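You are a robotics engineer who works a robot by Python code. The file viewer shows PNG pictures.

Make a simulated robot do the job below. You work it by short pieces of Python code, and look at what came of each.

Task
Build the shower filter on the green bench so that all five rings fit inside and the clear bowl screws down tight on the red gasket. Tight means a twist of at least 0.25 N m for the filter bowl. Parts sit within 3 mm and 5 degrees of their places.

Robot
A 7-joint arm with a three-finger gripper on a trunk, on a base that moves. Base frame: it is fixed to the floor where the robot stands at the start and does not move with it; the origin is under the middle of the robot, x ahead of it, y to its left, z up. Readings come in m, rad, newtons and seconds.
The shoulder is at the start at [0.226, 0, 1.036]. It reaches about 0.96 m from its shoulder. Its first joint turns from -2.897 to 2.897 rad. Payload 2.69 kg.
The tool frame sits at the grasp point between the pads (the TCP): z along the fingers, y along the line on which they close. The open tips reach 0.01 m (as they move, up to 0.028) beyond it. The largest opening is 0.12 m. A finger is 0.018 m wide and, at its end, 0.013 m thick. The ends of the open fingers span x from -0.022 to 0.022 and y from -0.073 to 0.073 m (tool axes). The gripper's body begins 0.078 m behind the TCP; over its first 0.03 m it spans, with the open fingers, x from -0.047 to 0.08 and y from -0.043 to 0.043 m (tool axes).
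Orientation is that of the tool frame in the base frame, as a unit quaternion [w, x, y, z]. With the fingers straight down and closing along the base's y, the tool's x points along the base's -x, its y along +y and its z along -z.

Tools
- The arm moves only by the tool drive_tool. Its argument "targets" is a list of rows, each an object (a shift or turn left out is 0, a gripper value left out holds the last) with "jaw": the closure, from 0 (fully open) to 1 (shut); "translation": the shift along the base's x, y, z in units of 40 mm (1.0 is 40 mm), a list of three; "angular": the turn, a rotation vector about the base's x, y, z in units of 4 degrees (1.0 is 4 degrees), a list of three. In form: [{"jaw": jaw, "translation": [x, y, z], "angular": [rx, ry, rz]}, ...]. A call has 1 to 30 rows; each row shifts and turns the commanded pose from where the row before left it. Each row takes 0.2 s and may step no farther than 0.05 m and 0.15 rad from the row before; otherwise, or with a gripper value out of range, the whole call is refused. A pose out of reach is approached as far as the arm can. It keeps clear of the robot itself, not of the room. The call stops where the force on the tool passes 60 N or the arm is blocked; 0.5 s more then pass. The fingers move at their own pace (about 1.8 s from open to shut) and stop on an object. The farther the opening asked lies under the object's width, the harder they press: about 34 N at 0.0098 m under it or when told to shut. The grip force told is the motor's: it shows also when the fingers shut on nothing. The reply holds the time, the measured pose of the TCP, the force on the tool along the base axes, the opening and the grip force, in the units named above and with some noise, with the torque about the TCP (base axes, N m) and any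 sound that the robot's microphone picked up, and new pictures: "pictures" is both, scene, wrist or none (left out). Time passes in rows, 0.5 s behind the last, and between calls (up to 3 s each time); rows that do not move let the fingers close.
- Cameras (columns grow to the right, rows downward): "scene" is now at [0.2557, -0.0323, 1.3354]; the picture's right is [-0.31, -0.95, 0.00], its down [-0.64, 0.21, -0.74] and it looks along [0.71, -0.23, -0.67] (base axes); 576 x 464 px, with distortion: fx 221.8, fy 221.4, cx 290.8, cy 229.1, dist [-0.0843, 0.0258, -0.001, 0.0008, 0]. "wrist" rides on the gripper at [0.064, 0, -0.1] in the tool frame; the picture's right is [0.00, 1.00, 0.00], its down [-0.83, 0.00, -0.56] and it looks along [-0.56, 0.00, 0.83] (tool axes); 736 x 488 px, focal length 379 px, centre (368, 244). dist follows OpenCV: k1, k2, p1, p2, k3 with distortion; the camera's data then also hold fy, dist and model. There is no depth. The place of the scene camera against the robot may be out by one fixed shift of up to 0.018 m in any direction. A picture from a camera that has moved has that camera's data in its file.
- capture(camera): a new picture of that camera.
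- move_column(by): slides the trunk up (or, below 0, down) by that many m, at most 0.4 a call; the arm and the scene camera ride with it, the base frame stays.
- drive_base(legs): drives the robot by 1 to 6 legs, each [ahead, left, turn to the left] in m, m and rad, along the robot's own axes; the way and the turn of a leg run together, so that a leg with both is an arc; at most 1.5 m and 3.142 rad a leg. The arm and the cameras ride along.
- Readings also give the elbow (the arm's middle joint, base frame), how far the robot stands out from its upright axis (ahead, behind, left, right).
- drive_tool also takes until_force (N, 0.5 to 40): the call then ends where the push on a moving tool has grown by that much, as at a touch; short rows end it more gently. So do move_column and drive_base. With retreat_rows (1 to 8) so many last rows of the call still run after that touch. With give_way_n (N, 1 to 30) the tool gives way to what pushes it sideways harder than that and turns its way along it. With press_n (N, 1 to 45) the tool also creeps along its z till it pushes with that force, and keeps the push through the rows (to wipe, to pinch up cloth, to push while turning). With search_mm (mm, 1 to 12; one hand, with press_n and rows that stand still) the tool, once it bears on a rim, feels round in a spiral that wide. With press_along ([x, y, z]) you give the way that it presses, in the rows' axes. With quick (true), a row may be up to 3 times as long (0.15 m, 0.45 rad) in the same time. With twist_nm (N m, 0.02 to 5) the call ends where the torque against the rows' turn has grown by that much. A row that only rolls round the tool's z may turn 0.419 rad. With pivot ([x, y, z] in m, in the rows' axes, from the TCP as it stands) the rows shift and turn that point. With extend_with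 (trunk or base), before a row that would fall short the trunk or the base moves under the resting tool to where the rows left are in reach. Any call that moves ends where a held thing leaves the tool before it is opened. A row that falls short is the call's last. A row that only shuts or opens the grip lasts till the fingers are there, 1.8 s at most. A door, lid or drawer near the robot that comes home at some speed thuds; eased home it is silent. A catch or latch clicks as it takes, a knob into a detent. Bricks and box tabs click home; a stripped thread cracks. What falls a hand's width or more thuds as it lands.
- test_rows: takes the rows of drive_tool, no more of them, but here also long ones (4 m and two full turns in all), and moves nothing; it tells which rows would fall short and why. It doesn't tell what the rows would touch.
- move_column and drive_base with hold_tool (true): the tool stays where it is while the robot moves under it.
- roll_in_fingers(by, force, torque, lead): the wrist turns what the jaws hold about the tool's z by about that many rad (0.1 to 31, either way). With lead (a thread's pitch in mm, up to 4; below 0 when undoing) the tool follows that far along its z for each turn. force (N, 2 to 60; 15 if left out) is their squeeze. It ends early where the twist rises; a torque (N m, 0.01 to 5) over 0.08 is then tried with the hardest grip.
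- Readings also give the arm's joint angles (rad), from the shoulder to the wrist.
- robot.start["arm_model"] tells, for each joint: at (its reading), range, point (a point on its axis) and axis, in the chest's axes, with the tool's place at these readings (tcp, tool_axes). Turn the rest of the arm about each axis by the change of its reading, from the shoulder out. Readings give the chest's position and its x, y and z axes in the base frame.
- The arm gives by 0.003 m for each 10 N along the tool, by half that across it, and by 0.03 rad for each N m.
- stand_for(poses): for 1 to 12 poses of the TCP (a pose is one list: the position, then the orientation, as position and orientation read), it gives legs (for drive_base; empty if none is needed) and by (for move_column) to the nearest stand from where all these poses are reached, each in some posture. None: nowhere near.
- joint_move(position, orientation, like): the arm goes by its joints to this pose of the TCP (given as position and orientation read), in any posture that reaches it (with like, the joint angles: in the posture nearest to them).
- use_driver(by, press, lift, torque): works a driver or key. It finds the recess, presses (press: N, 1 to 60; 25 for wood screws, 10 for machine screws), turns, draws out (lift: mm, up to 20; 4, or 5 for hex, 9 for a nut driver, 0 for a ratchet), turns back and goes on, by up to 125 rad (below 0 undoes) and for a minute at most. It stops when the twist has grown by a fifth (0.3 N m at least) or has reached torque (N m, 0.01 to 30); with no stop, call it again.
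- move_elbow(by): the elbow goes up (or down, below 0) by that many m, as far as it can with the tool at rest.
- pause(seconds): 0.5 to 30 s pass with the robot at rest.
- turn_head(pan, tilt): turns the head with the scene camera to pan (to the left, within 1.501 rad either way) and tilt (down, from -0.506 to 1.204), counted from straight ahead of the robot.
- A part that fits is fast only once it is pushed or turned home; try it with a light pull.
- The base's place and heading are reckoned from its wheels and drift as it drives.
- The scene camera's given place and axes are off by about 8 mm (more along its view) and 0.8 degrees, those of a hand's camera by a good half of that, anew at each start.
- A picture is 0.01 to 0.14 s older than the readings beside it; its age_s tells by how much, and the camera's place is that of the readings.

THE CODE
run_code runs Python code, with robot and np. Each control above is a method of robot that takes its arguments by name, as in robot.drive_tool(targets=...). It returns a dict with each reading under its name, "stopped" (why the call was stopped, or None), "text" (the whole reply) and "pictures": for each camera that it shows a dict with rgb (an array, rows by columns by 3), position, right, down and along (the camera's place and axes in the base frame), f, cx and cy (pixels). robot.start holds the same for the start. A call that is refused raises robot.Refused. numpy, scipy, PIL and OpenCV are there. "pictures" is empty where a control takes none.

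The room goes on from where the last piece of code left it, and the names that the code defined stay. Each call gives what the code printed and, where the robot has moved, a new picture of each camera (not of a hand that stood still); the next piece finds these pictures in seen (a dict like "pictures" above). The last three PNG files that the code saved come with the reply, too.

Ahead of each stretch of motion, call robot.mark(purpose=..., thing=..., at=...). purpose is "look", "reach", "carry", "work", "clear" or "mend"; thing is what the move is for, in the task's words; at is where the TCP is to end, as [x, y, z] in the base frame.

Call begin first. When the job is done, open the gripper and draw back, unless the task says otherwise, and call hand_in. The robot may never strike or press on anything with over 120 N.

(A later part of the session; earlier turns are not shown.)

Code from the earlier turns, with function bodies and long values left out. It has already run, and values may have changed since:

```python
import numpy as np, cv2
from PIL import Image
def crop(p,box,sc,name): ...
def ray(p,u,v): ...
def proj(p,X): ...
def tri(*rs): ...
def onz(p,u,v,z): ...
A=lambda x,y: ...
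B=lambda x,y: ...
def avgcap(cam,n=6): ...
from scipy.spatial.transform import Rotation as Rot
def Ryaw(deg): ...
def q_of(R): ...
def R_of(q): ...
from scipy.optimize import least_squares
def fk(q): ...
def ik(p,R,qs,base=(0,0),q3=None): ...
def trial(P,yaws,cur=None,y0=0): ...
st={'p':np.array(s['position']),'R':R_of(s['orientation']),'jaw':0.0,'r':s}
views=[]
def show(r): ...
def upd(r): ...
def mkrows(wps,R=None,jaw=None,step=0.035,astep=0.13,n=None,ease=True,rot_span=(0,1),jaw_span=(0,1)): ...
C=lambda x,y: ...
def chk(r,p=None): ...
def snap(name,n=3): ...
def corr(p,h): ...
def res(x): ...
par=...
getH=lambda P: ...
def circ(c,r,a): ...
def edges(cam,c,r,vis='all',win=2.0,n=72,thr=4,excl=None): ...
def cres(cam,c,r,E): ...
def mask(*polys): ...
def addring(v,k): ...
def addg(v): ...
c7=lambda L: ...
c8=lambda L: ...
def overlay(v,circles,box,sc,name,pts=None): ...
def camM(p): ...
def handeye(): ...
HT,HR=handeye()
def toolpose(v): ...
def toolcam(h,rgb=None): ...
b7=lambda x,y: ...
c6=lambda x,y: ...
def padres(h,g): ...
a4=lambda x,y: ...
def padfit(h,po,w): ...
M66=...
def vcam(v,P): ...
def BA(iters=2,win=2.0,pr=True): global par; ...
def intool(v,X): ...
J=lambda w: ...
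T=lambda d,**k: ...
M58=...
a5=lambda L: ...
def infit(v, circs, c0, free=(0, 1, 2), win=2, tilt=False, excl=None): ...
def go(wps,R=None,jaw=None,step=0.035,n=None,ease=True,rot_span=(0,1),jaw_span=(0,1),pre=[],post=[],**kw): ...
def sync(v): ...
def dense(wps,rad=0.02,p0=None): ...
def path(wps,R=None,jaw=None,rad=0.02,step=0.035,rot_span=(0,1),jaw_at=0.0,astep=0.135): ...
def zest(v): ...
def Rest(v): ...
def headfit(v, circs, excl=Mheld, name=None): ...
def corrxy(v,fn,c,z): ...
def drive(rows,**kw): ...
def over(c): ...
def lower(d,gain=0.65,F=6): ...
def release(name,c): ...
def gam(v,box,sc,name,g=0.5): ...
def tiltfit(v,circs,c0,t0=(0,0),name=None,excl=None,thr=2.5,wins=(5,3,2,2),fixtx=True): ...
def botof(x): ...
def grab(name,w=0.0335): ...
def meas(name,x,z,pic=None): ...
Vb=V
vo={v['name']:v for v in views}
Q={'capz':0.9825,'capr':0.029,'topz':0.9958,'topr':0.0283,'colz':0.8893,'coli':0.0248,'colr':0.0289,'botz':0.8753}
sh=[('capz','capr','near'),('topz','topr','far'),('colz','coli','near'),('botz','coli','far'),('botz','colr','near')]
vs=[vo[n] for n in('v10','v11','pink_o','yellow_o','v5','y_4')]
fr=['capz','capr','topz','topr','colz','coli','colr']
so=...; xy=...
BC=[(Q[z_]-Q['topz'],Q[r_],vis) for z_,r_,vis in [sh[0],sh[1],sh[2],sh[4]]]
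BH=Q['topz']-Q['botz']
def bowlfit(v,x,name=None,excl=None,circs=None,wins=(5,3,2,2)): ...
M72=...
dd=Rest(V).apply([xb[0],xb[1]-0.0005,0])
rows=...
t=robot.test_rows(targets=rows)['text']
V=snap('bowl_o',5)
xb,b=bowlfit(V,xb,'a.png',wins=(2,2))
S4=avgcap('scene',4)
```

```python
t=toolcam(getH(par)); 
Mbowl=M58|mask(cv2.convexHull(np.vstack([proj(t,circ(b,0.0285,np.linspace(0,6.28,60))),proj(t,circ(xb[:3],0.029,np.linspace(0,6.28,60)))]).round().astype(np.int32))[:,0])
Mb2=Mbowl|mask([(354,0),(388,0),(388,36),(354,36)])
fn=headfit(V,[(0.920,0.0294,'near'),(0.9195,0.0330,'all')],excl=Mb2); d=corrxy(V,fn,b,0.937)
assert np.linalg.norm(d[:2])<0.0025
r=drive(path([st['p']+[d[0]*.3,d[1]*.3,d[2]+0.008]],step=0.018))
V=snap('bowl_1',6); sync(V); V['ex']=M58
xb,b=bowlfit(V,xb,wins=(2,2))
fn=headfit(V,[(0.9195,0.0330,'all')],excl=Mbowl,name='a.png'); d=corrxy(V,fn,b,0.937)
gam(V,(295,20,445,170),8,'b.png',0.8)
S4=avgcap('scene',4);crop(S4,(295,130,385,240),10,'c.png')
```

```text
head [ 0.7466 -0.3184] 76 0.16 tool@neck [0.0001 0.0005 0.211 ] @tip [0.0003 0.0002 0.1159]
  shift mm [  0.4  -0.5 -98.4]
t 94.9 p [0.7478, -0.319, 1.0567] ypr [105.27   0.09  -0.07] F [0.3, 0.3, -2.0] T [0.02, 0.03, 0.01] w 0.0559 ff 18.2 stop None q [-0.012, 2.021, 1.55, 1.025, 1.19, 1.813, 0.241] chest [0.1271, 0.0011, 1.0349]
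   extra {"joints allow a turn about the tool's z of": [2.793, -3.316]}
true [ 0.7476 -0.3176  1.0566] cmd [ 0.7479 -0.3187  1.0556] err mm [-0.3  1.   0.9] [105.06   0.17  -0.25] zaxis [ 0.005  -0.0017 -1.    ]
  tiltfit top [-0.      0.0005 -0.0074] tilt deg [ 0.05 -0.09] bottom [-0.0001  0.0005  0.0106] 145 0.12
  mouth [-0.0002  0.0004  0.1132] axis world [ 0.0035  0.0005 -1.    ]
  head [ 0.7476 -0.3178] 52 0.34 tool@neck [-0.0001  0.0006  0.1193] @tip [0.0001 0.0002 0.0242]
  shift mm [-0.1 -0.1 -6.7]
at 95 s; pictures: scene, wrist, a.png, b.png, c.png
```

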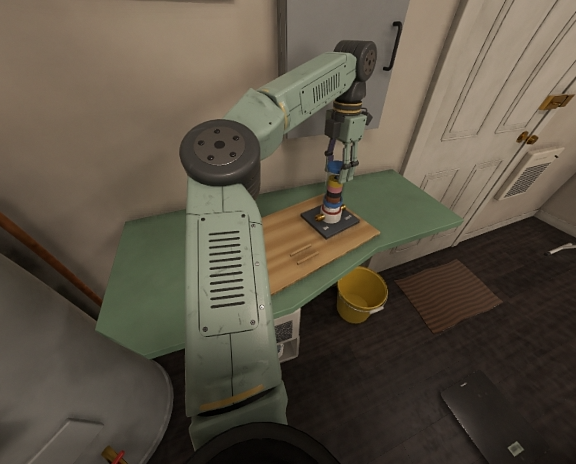

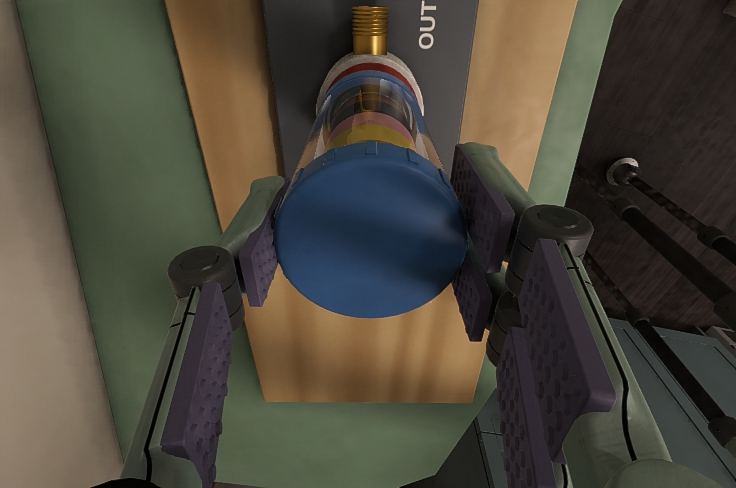

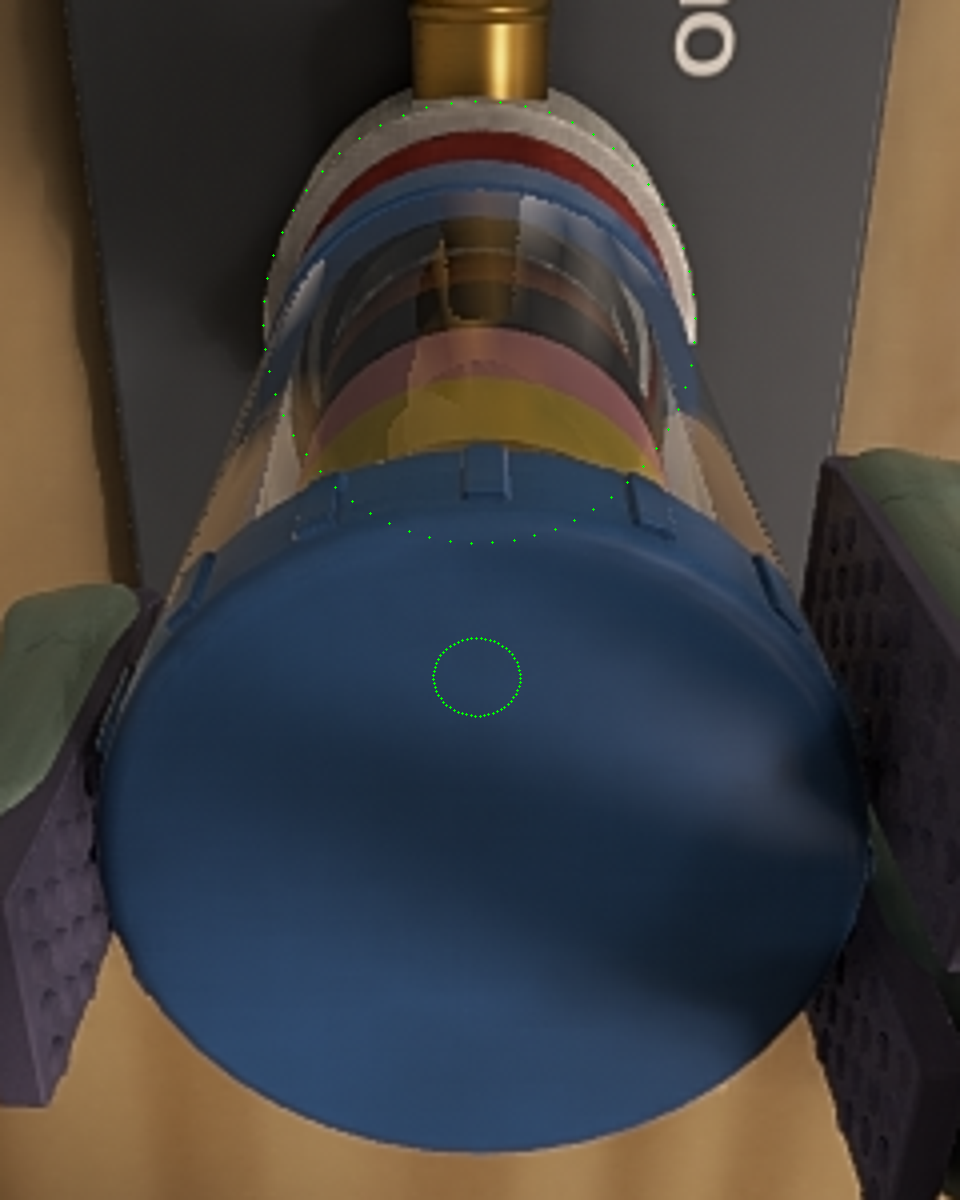

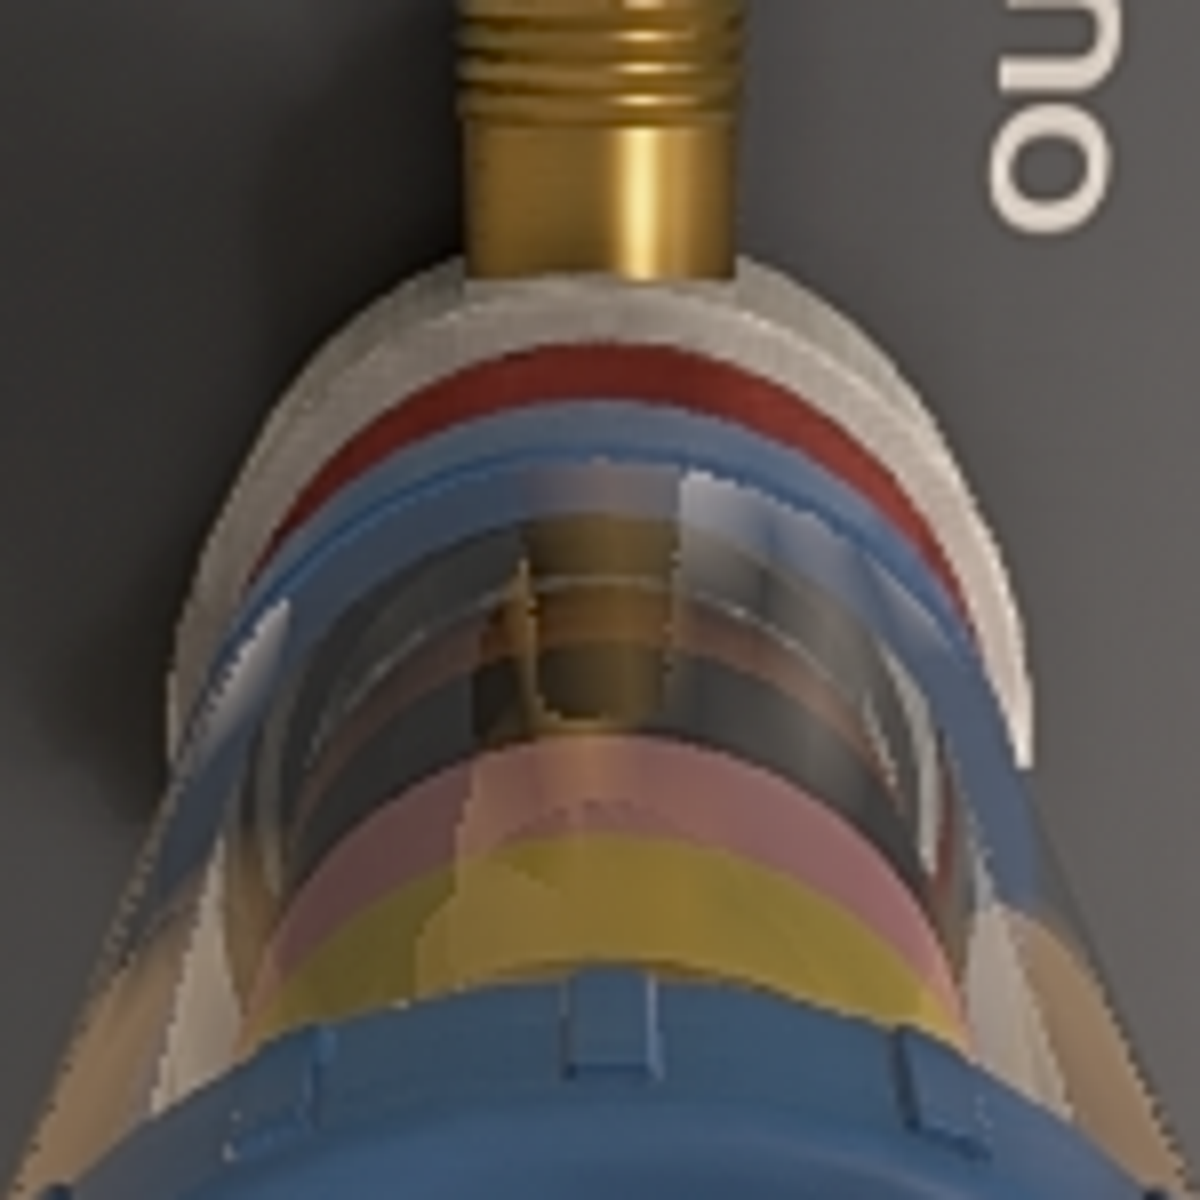

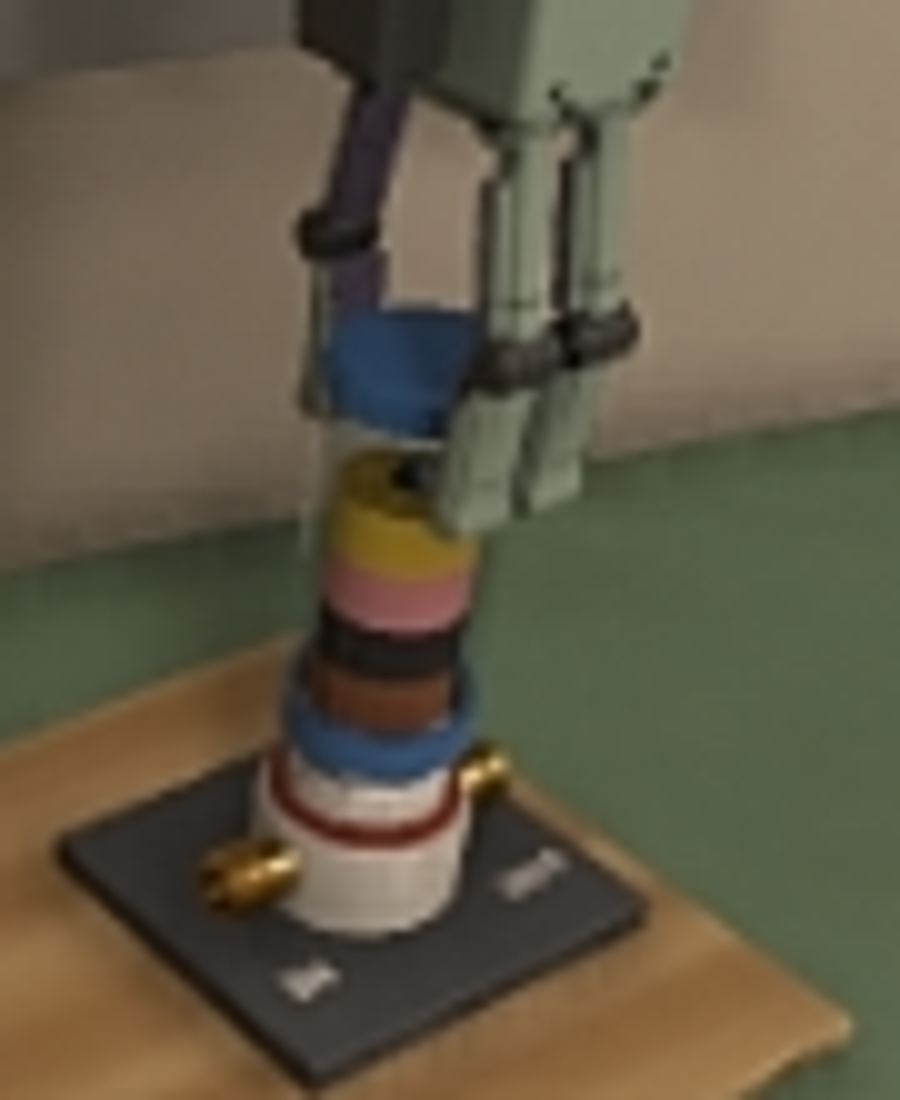

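```python
fn=headfit(V,[(0.920,0.0294,'near')],excl=Mbowl); d=corrxy(V,fn,b,0.937)
assert np.linalg.norm(d[:2])<0.001
r=drive([T([0,0,-0.002])]*2+[T([0,0,-0.0012])]*12,until_force=4)
V=snap('bowl_2',6); sync(V); V['ex']=M58
xb,b=bowlfit(V,xb,wins=(2,2))
fn=headfit(V,[(0.9195,0.0330,'all')],excl=Mbowl); d=corrxy(V,fn,b,0.937); print('mouth z',zest(V)-b[2])
gam(V,(295,20,445,170),8,'b.png',0.8)
S4=avgcap('scene',4);crop(S4,(295,130,385,240),10,'c.png')
```

```text
head [ 0.7473 -0.3178] 34 0.01 tool@neck [-0.0003  0.0009  0.1193] @tip [0.     0.0004 0.0242]
  shift mm [-0.4 -0.1 -6.7]
t 97.7 p [0.7474, -0.3182, 1.0439] ypr [105.11   0.     0.  ] F [1.6, 0.3, 0.1] T [0.04, 0.06, 0.01] w 0.0559 ff 18.3 stop stopped in row 12: the force on the tool changed by as much as was asked; the commanded pose now lies on the row's line, as far along as the tool got q [-0.026, 2.005, 1.553, 1.059, 1.196, 1.791, 0.229] chest [0.127, 0.0011, 1.0349]
   extra {"joints allow a turn about the tool's z of": [2.793, -3.316], 'stopped in row 12': "the force on the tool changed by as much as was asked; the commanded pose now lies on the row's line, as far along as the tool got"}
true [ 0.7474 -0.3188  1.0439] cmd [ 0.7479 -0.3187  1.0439] err mm [-0.5 -0.1  0. ] [105.11  -0.07  -0.12] zaxis [ 0.0017  0.0017 -1.    ]
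  tiltfit top [-0.0002  0.0004 -0.0073] tilt deg [-0.12  0.02] bottom [-0.0002  0.0005  0.0107] 146 0.12
  mouth [-0.0001  0.0007  0.1133] axis world [-0.0005 -0.0005 -1.    ]
  head [ 0.747  -0.3191] 47 0.18 tool@neck [0.0003 0.0007 0.1064] @tip [0.0002 0.0005 0.0113]
  shift mm [ 0.1 -0.4  6.3]
mouth z 0.9306563705862311
at 98 s; pictures: scene, wrist, b.png, c.png
```

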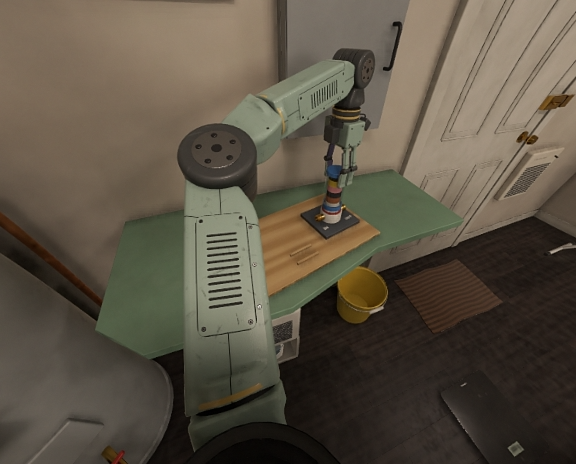

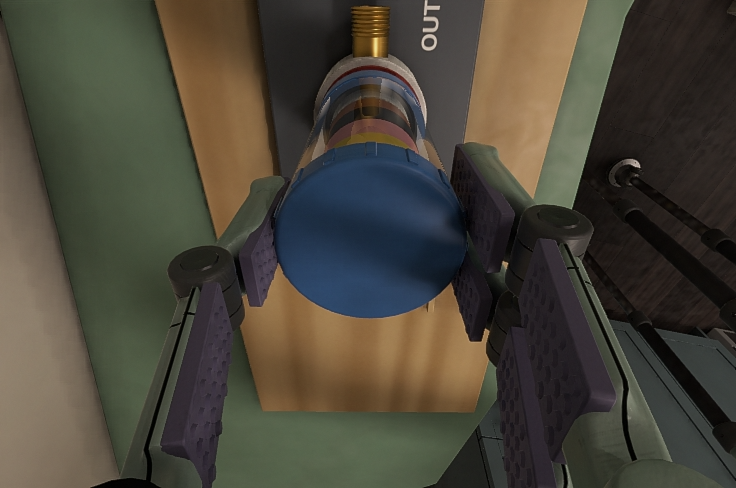

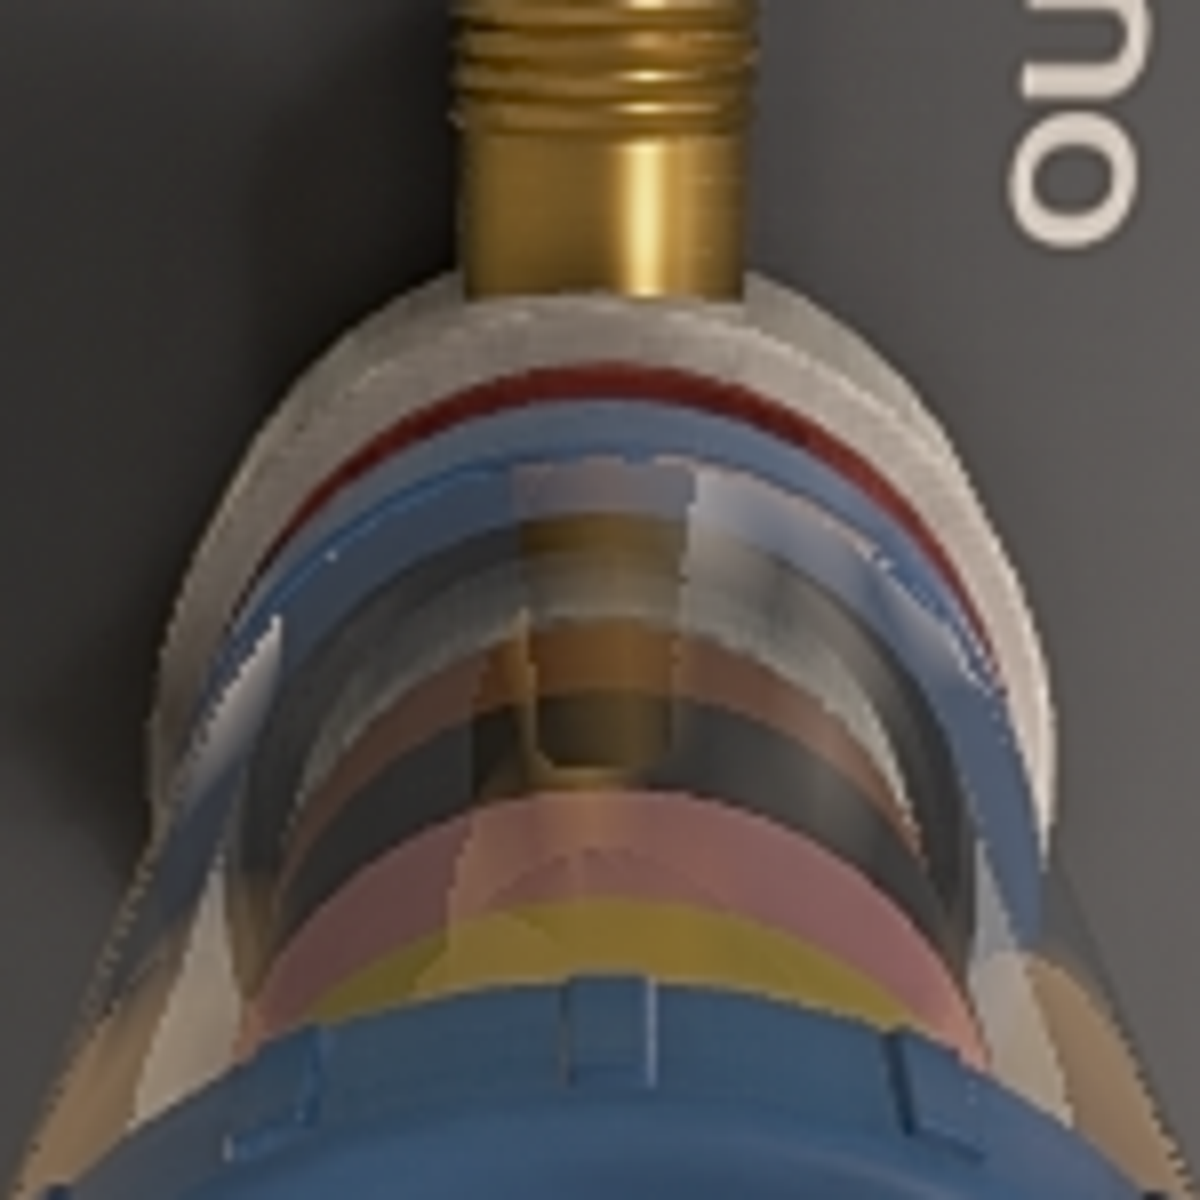

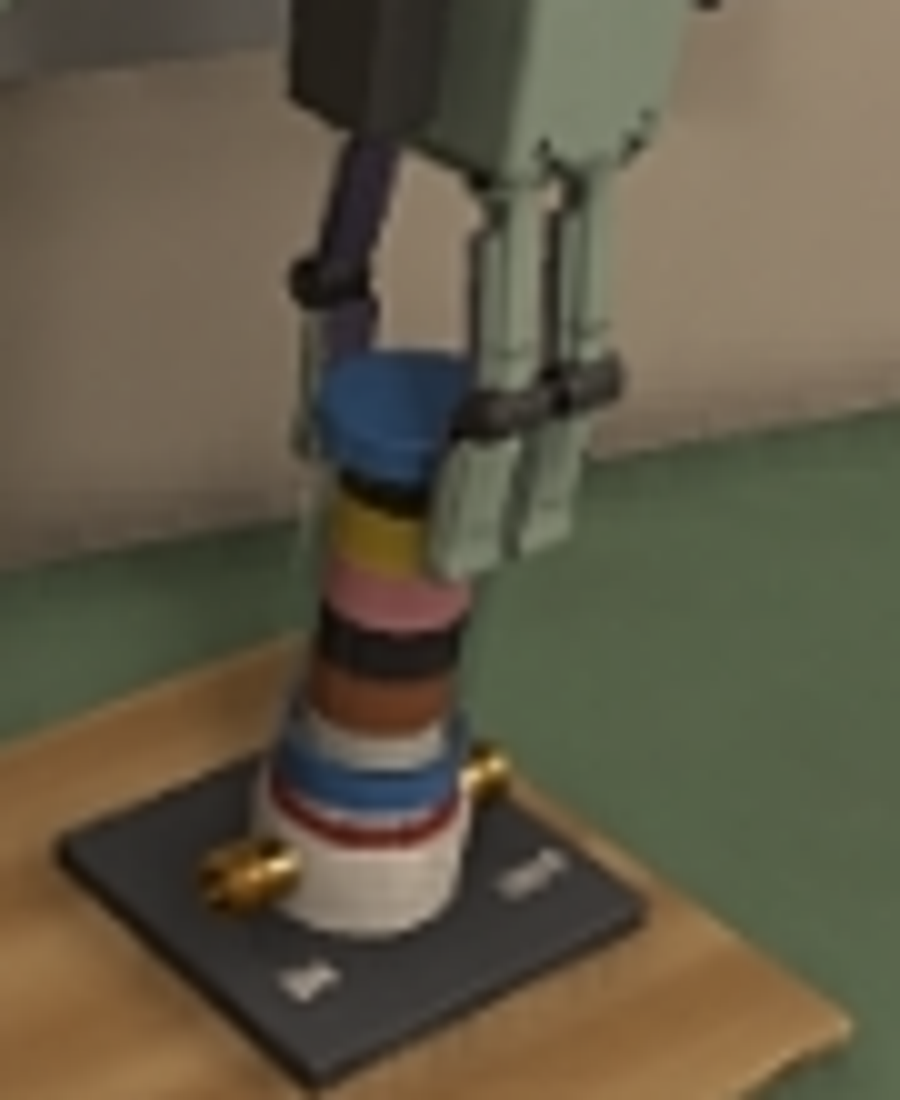

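```python
robot.mark(purpose='work',thing='clear bowl',at=[0.7475,-0.3185,1.038])
A_=lambda rad,**k:dict(angular=[0,0,float(np.degrees(rad)/4)],**k)
r=drive([A_(-0.12),A_(-0.2)]+[A_(-0.27)]*8+[A_(-0.17)],press_n=5,twist_nm=0.3)
print(r['text'])
V=snap('bowl_3',6); sync(V); V['ex']=M58
xb,b=bowlfit(V,xb,wins=(3,2,2))
fn=headfit(V,[(0.8896,0.0329,'near')],excl=Mbowl); d=corrxy(V,fn,b,0.937); print('mouth z',zest(V)-b[2])
gam(V,(295,20,445,170),8,'b.png',0.8)
S4=avgcap('scene',4);crop(S4,(295,130,385,240),10,'c.png')
```

```text
t 100.4 p [0.7484, -0.3194, 1.0429] ypr [-47.03  -0.3   -0.12] F [2.7, -3.3, 2.2] T [0.0, 0.02, 0.02] w 0.0559 ff 18.6 stop None q [-0.016, 1.897, 1.375, 1.059, 1.37, 1.888, 2.852] chest [0.127, 0.0009, 1.0349]
   extra {"joints allow a turn about the tool's z of": [0.175, -5.934]}
time: 100.4
position: [0.7484, -0.3194, 1.0429]
orientation: [0.002, 0.399, 0.917, -0.002]
force: [2.7, -3.3, 2.2]
torque: [0.0, 0.02, 0.02]
gripper_width: 0.0559
finger_force: 18.6
joint angles: [-0.016, 1.897, 1.375, 1.059, 1.37, 1.888, 2.852]
elbow: [0.5642, -0.0311, 1.16]
joints allow a turn about the tool's z of: [0.175, -5.934]
trunk travel left (down, up): [-0.612, 0.001]
robot x, y, heading: [0.0, 0.0009, 0.003]
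stands out: [0.796, 0.306, 0.306, 0.367]
chest position: [0.127, 0.0009, 1.0349]
chest axes: [[1.0, -0.0002, 0.0], [0.0002, 1.0, 0.0002], [0.0, -0.0002, 1.0]]
head pan, tilt: [-0.312, 0.733]
true [ 0.7473 -0.3191  1.0429] cmd [ 0.7479 -0.3187  1.0429] err mm [-0.7 -0.4  0. ] [-47.05  -0.33  -0.14] zaxis [ 0.0021 -0.0059 -1.    ]
  tiltfit top [-0.0003  0.0004 -0.0072] tilt deg [-0.21  0.3 ] bottom [-0.0002  0.0005  0.0108] 146 0.12
  mouth [0.0003 0.0009 0.1133] axis world [ 0.0015  0.0009 -1.    ]
  head [ 0.7475 -0.3186] 22 0.03 tool@neck [0.0007 0.0007 0.1054] @tip [0.0002 0.0005 0.0102]
  shift mm [-0.4  0.3  7.4]
mouth z 0.9296276588859953
at 100 s; pictures: scene, wrist, b.png, c.png
```

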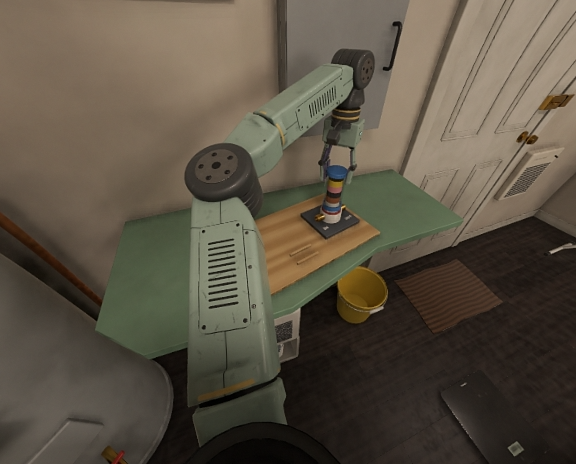

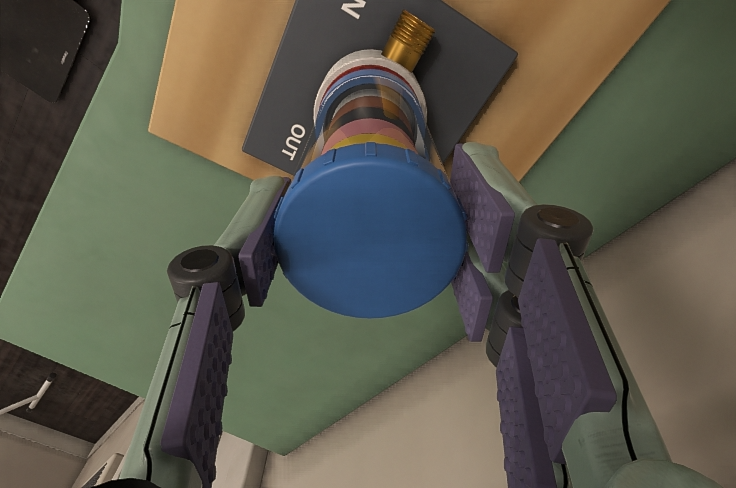

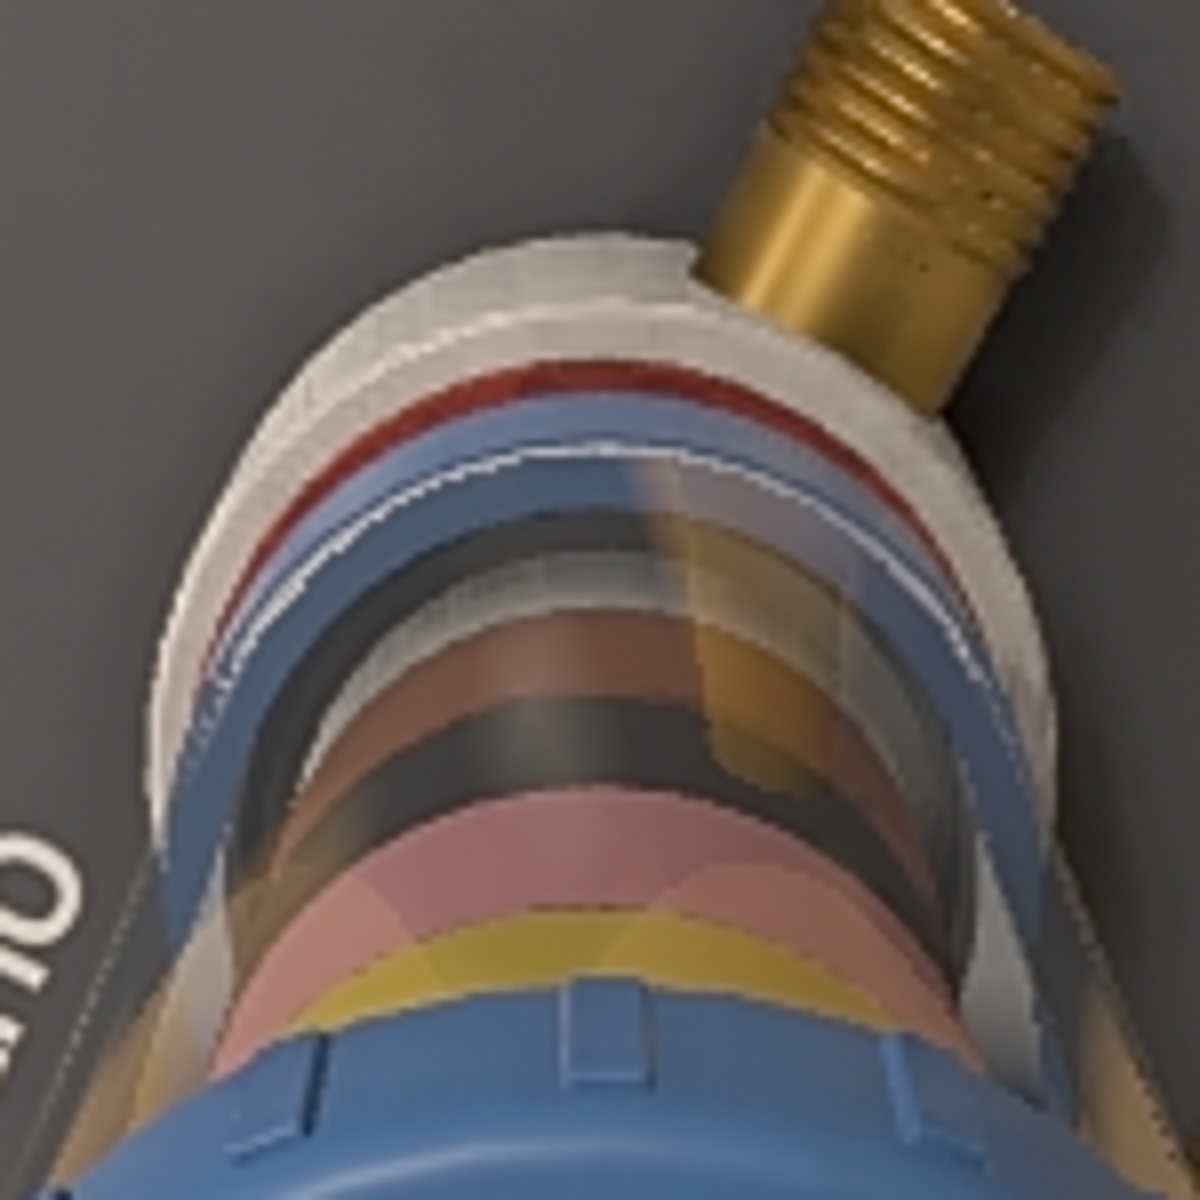

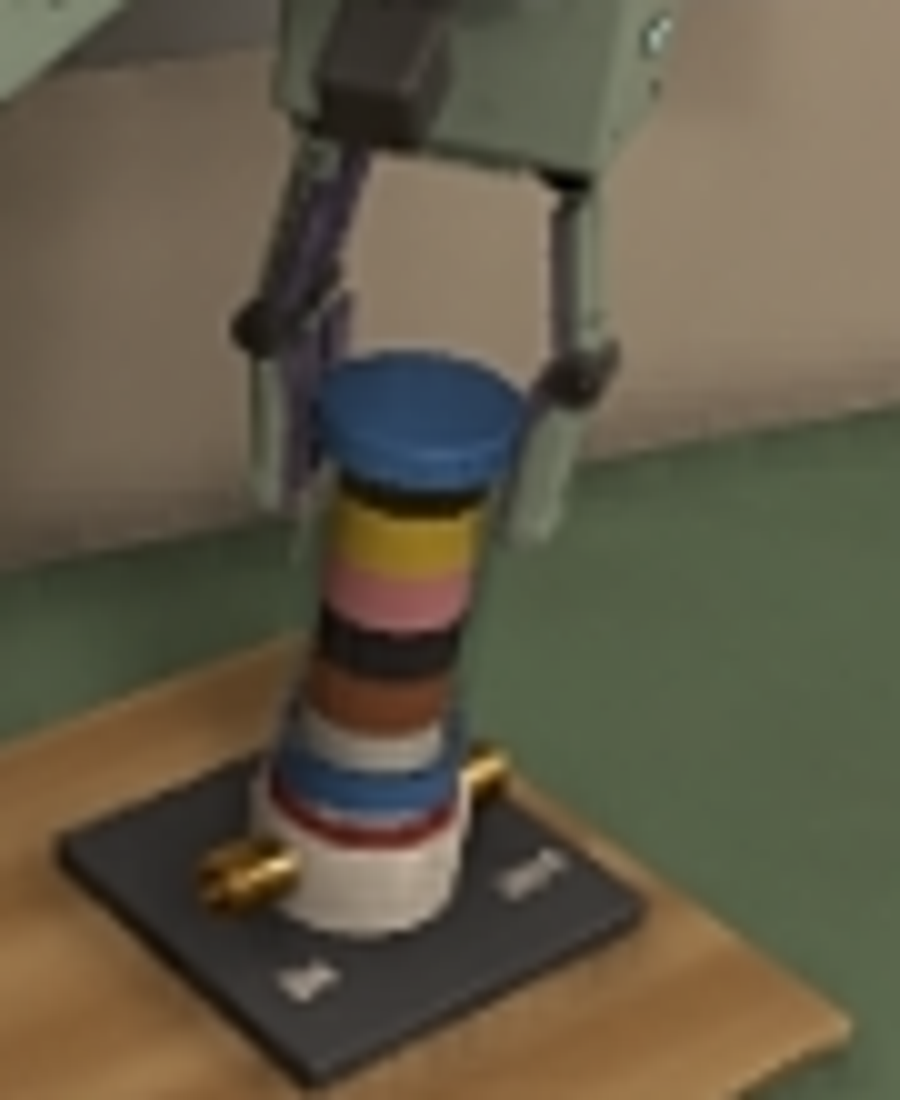

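```python
def spin(a,vmax):
    sg=np.sign(a);a=abs(a); ramp=[vmax*.45,vmax*.8]; mid=a-2*sum(ramp); n=int(np.ceil(mid/vmax))
    return [A_(sg*v) for v in ramp+[mid/n]*n+ramp[::-1]]
rows=[{'jaw':J(0.066)}]+spin(5.1,0.41)
t=robot.test_rows(targets=rows)['text'];print(t); assert t.startswith('every row')
r=drive(rows)
V=snap('bowl_4',4); sync(V); V['ex']=M66
xb,b=bowlfit(V,xb,'a.png',wins=(6,3,2,2)); print('mouth z',zest(V)-b[2])
dd=Rest(V).apply([xb[0],xb[1]-0.0005,0]); print(dd); assert np.linalg.norm(dd)<0.003
r=drive(([T(dd*0.8,jaw=J(0.052))] if np.linalg.norm(dd)>0.0006 else [])+[{'jaw':J(0.052)}])
r=drive(spin(-4.9,0.3),press_n=4,twist_nm=0.2)
V=snap('bowl_5',6); sync(V); V['ex']=M58
xb,b=bowlfit(V,np.r_[0,0.0005,xb[2],0,0],wins=(5,3,2,2)); print('mouth z',zest(V)-b[2])
S4=avgcap('scene',4);crop(S4,(295,130,385,240),10,'c.png')
```

```text
every row is in reach
t 104.9 p [0.7462, -0.3179, 1.0401] ypr [-114.5     0.06   -0.1 ] F [0.3, 0.7, 0.0] T [0.0, -0.03, -0.01] w 0.0655 ff 0.0 stop None q [-0.028, 2.063, 1.658, 1.065, 1.096, 1.733, -2.197] chest [0.1254, -0.0012, 1.0348]
   extra {"joints allow a turn about the tool's z of": [5.236, -0.873]}
true [ 0.7473 -0.3175  1.0409] cmd [ 0.7479 -0.3187  1.0429] err mm [-0.6  1.2 -2. ] [-114.54    0.02   -0.01] zaxis [-0.0001  0.0003 -1.    ]
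  tiltfit top [ 0.0003  0.0002 -0.0112] tilt deg [-1.47  0.7 ] bottom [0.0005 0.0006 0.0067] 117 0.59
  mouth [0.0018 0.0033 0.1092] axis world [ 0.0279  0.001  -0.9996]
mouth z 0.9316162816037953
[-0.0002  0.0004  0.    ]
t 105.7 p [0.7479, -0.3168, 1.0411] ypr [-114.5    0.     0. ] F [1.8, -0.7, 1.2] T [-0.04, -0.03, 0.05] w 0.0562 ff 13.7 stop None q [-0.028, 2.065, 1.658, 1.065, 1.098, 1.731, -2.199] chest [0.1254, -0.0013, 1.0349]
   extra {'mean force': [1.16, -0.7, 0.26], "joints allow a turn about the tool's z of": [5.236, -0.873]}
t 109.7 p [0.7477, -0.3187, 1.039] ypr [-35.28   0.     0.  ] F [1.0, -1.7, 3.9] T [0.01, 0.06, 0.05] w 0.0562 ff 13.3 stop None q [-0.012, 1.869, 1.339, 1.065, 1.407, 1.913, 2.641] chest [0.1251, -0.0011, 1.0349]
   extra {"joints allow a turn about the tool's z of": [0.349, -5.76]}
true [ 0.7475 -0.3181  1.0398] cmd [ 0.7479 -0.3187  1.039 ] err mm [-0.4  0.6  0.8] [-35.24   0.01  -0.28] zaxis [-0.003 -0.004 -1.   ]
  tiltfit top [-0.0014  0.0005 -0.0094] tilt deg [-0.01  0.8 ] bottom [-0.0012  0.0005  0.0086] 121 0.31
  mouth [0.0002 0.0005 0.1111] axis world [-0.0134  0.0068 -0.9999]
mouth z 0.9282397583799809
at 110 s; pictures: scene, wrist, a.png, c.png
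```

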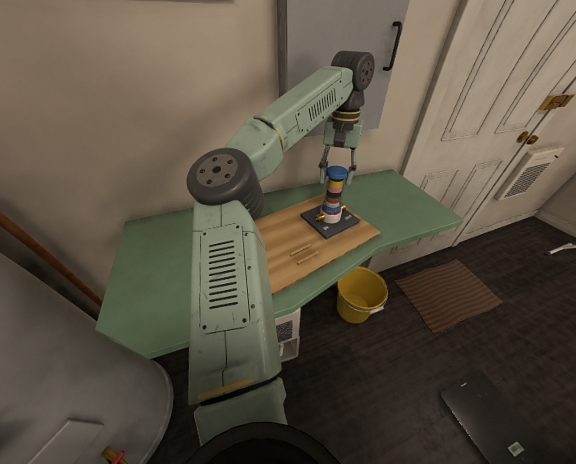

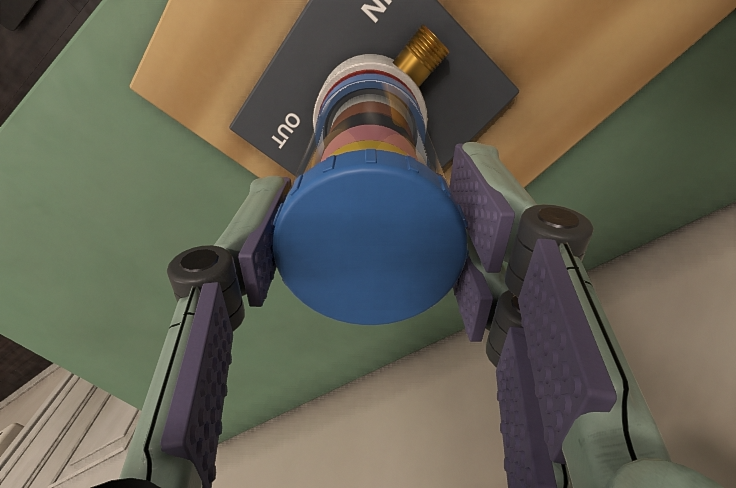

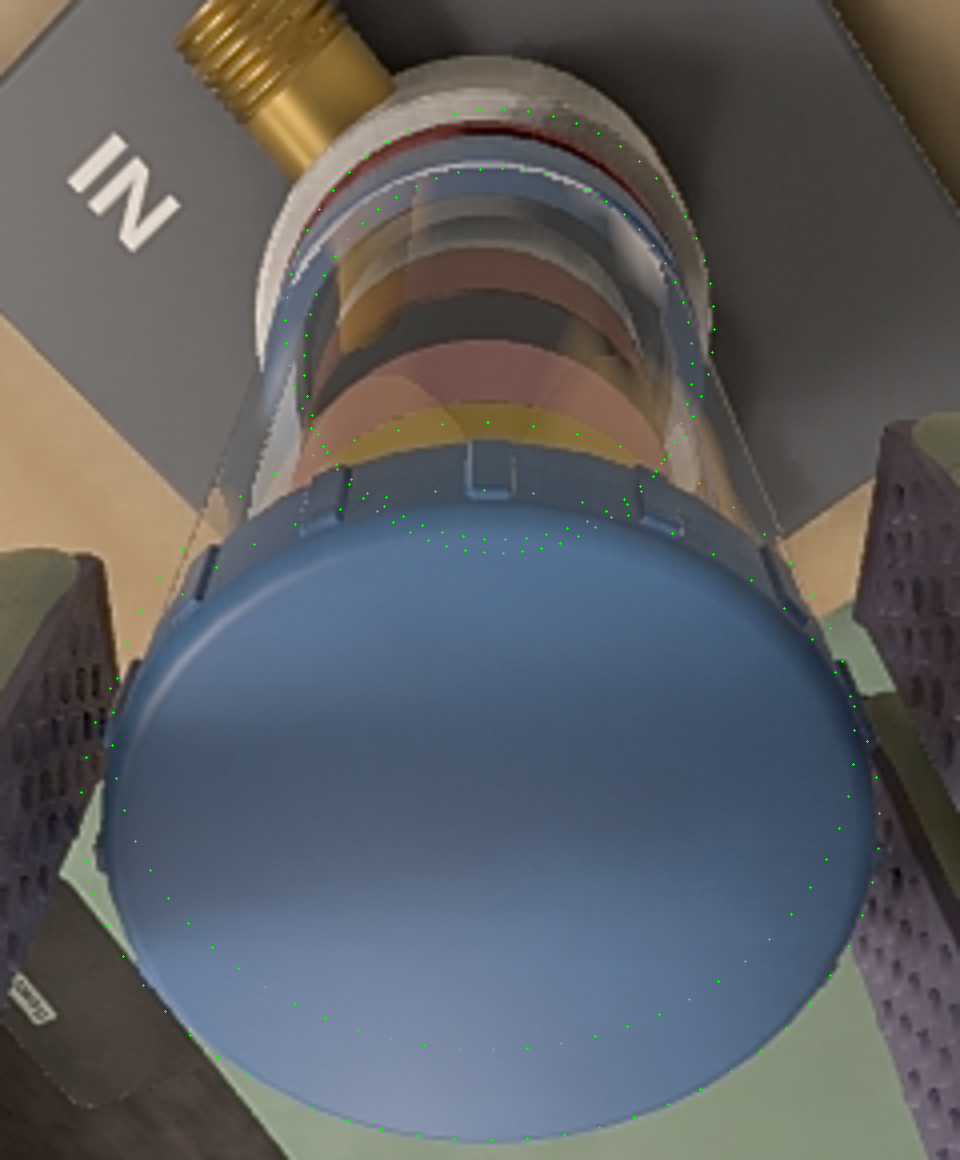

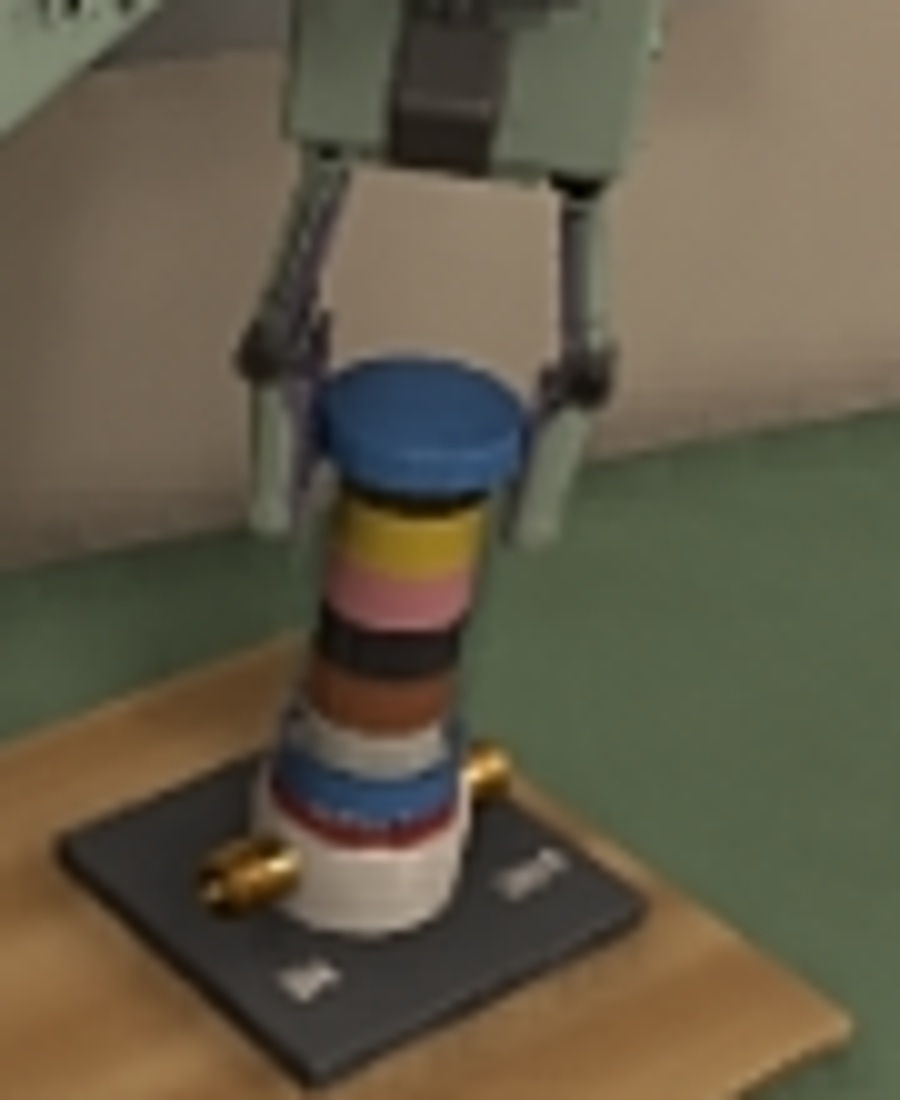

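```python
import io,contextlib
def capfit(v,z0):
    best=None
    for x0 in(-0.003,-0.0015,0,0.0015):
        f_=io.StringIO()
        with contextlib.redirect_stdout(f_): c_=infit(v,BC[:2],[x0,0.0005,z0],win=2)
        n_,m_=f_.getvalue().split()[-2:]; sc=int(n_)/(0.3+float(m_))
        if best is None or sc>best[0]: best=(sc,c_,n_,m_)
    print('  cap',best[1:],'mouth z',zest(v)-best[1][2]-BH); return best[1]
vo={v['name']:v for v in views}
for n_,z0 in(('bowl_2',-.0073),('bowl_3',-.0073),('bowl_4',-.0095),('bowl_5',-.0095)):
    c=capfit(vo[n_],z0); bowlfit(vo[n_],np.r_[c,0,0],wins=(2,1.5))
xb,b=bowlfit(V,np.r_[c,0,0],'a.png',wins=(2,1.5)); assert np.degrees(np.linalg.norm(xb[3:]))<1.2
def regrip(a,name,w=0.052):
    rows=[{'jaw':J(0.066)}]+spin(a,0.41)
    t=robot.test_rows(targets=rows)['text']; assert t.startswith('every row'),t
    drive(rows); v=snap(name,4); v['ex']=M66
    c_=capfit(v,c[2]-0.0015); dd=Rest(v).apply([c_[0]+0.0002,c_[1]-0.0005,0]); print(dd); assert np.linalg.norm(dd)<0.003
    return drive(([T(dd*0.7,jaw=J(w))] if np.linalg.norm(dd)>0.0006 else [])+[{'jaw':J(w)}])
regrip(4.9,'bowl_6')
r=drive(spin(-4.9,0.27),press_n=4,twist_nm=0.15)
V=snap('bowl_7',6); sync(V); V['ex']=M58; c=capfit(V,c[2]-0.001)
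S4=avgcap('scene',4);crop(S4,(295,130,385,240),10,'c.png')
```

```text
cap (array([-0.0002,  0.0005, -0.0072]), '48', '0.13') mouth z 0.9305679643448409
  tiltfit top [-0.0002  0.0004 -0.0072] tilt deg [-0.15  0.02] bottom [-0.0002  0.0005  0.0108] 145 0.08
  mouth [-0.0001  0.0007  0.1133] axis world [-0.001  -0.0007 -1.    ]
  cap (array([-0.0004,  0.0005, -0.0071]), '48', '0.12') mouth z 0.9294581293604977
  tiltfit top [-0.0003  0.0004 -0.0072] tilt deg [-0.2   0.29] bottom [-0.0002  0.0005  0.0108] 148 0.1
  mouth [0.0003 0.0008 0.1133] axis world [ 0.0014  0.0006 -1.    ]
  cap (array([-0.0018,  0.001 , -0.0091]), '53', '0.21') mouth z 0.929439506032259
  tiltfit top [-0.0018  0.0009 -0.0091] tilt deg [-0.06  0.04] bottom [-0.0018  0.001   0.0089] 157 0.19
  mouth [-0.0017  0.0011  0.1114] axis world [ 0.0008  0.0007 -1.    ]
  cap (array([-0.0016,  0.0005, -0.009 ]), '47', '0.13') mouth z 0.9278052019899318
  tiltfit top [-0.0016  0.0004 -0.009 ] tilt deg [-0.23 -0.01] bottom [-0.0016  0.0005  0.009 ] 146 0.13
  mouth [-0.0016  0.0009  0.1115] axis world [ 0.0004  0.0017 -1.    ]
  tiltfit top [-0.0016  0.0004 -0.009 ] tilt deg [-0.23 -0.01] bottom [-0.0016  0.0005  0.009 ] 146 0.13
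  mouth [-0.0016  0.0009  0.1115] axis world [ 0.0004  0.0017 -1.    ]
t 113.8 p [0.7493, -0.3168, 1.0374] ypr [-114.5    0.     0. ] F [0.0, 0.6, -0.1] T [0.01, -0.02, -0.01] w 0.0655 ff 0.0 stop None q [-0.028, 2.073, 1.684, 1.07, 1.077, 1.716, -2.192] chest [0.1253, -0.0012, 1.0349]
   extra {"joints allow a turn about the tool's z of": [5.236, -0.873]}
  cap (array([-0.0019,  0.0006, -0.0108]), '53', '0.13') mouth z 0.9284732650001005
[-0.0006 -0.0016 -0.    ]
t 114.8 p [0.7465, -0.3184, 1.0383] ypr [-114.5     0.03    0.16] F [1.7, -1.3, 1.8] T [-0.01, -0.02, -0.03] w 0.0562 ff 13.7 stop None q [-0.028, 2.075, 1.682, 1.073, 1.077, 1.714, -2.196] chest [0.1254, -0.0013, 1.0349]
   extra {"joints allow a turn about the tool's z of": [5.236, -0.873]}
t 119.3 p [0.7468, -0.3181, 1.0362] ypr [-35.38  -0.29  -0.15] F [3.4, -2.1, 3.4] T [-0.05, -0.12, 0.05] w 0.0562 ff 13.7 stop None q [-0.019, 1.869, 1.344, 1.08, 1.403, 1.899, 2.637] chest [0.1253, -0.0013, 1.0349]
   extra {"joints allow a turn about the tool's z of": [0.349, -5.76]}
true [ 0.7465 -0.3187  1.0373] cmd [ 0.7475 -0.3198  1.0362] err mm [-0.9  1.   1.1] [-35.54  -0.39  -0.24] zaxis [ 0.003  -0.0074 -1.    ]
  cap (array([-0.0009,  0.0009, -0.0104]), '48', '0.11') mouth z 0.9267098550271206
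at 119 s; pictures: scene, wrist, a.png, c.png
```

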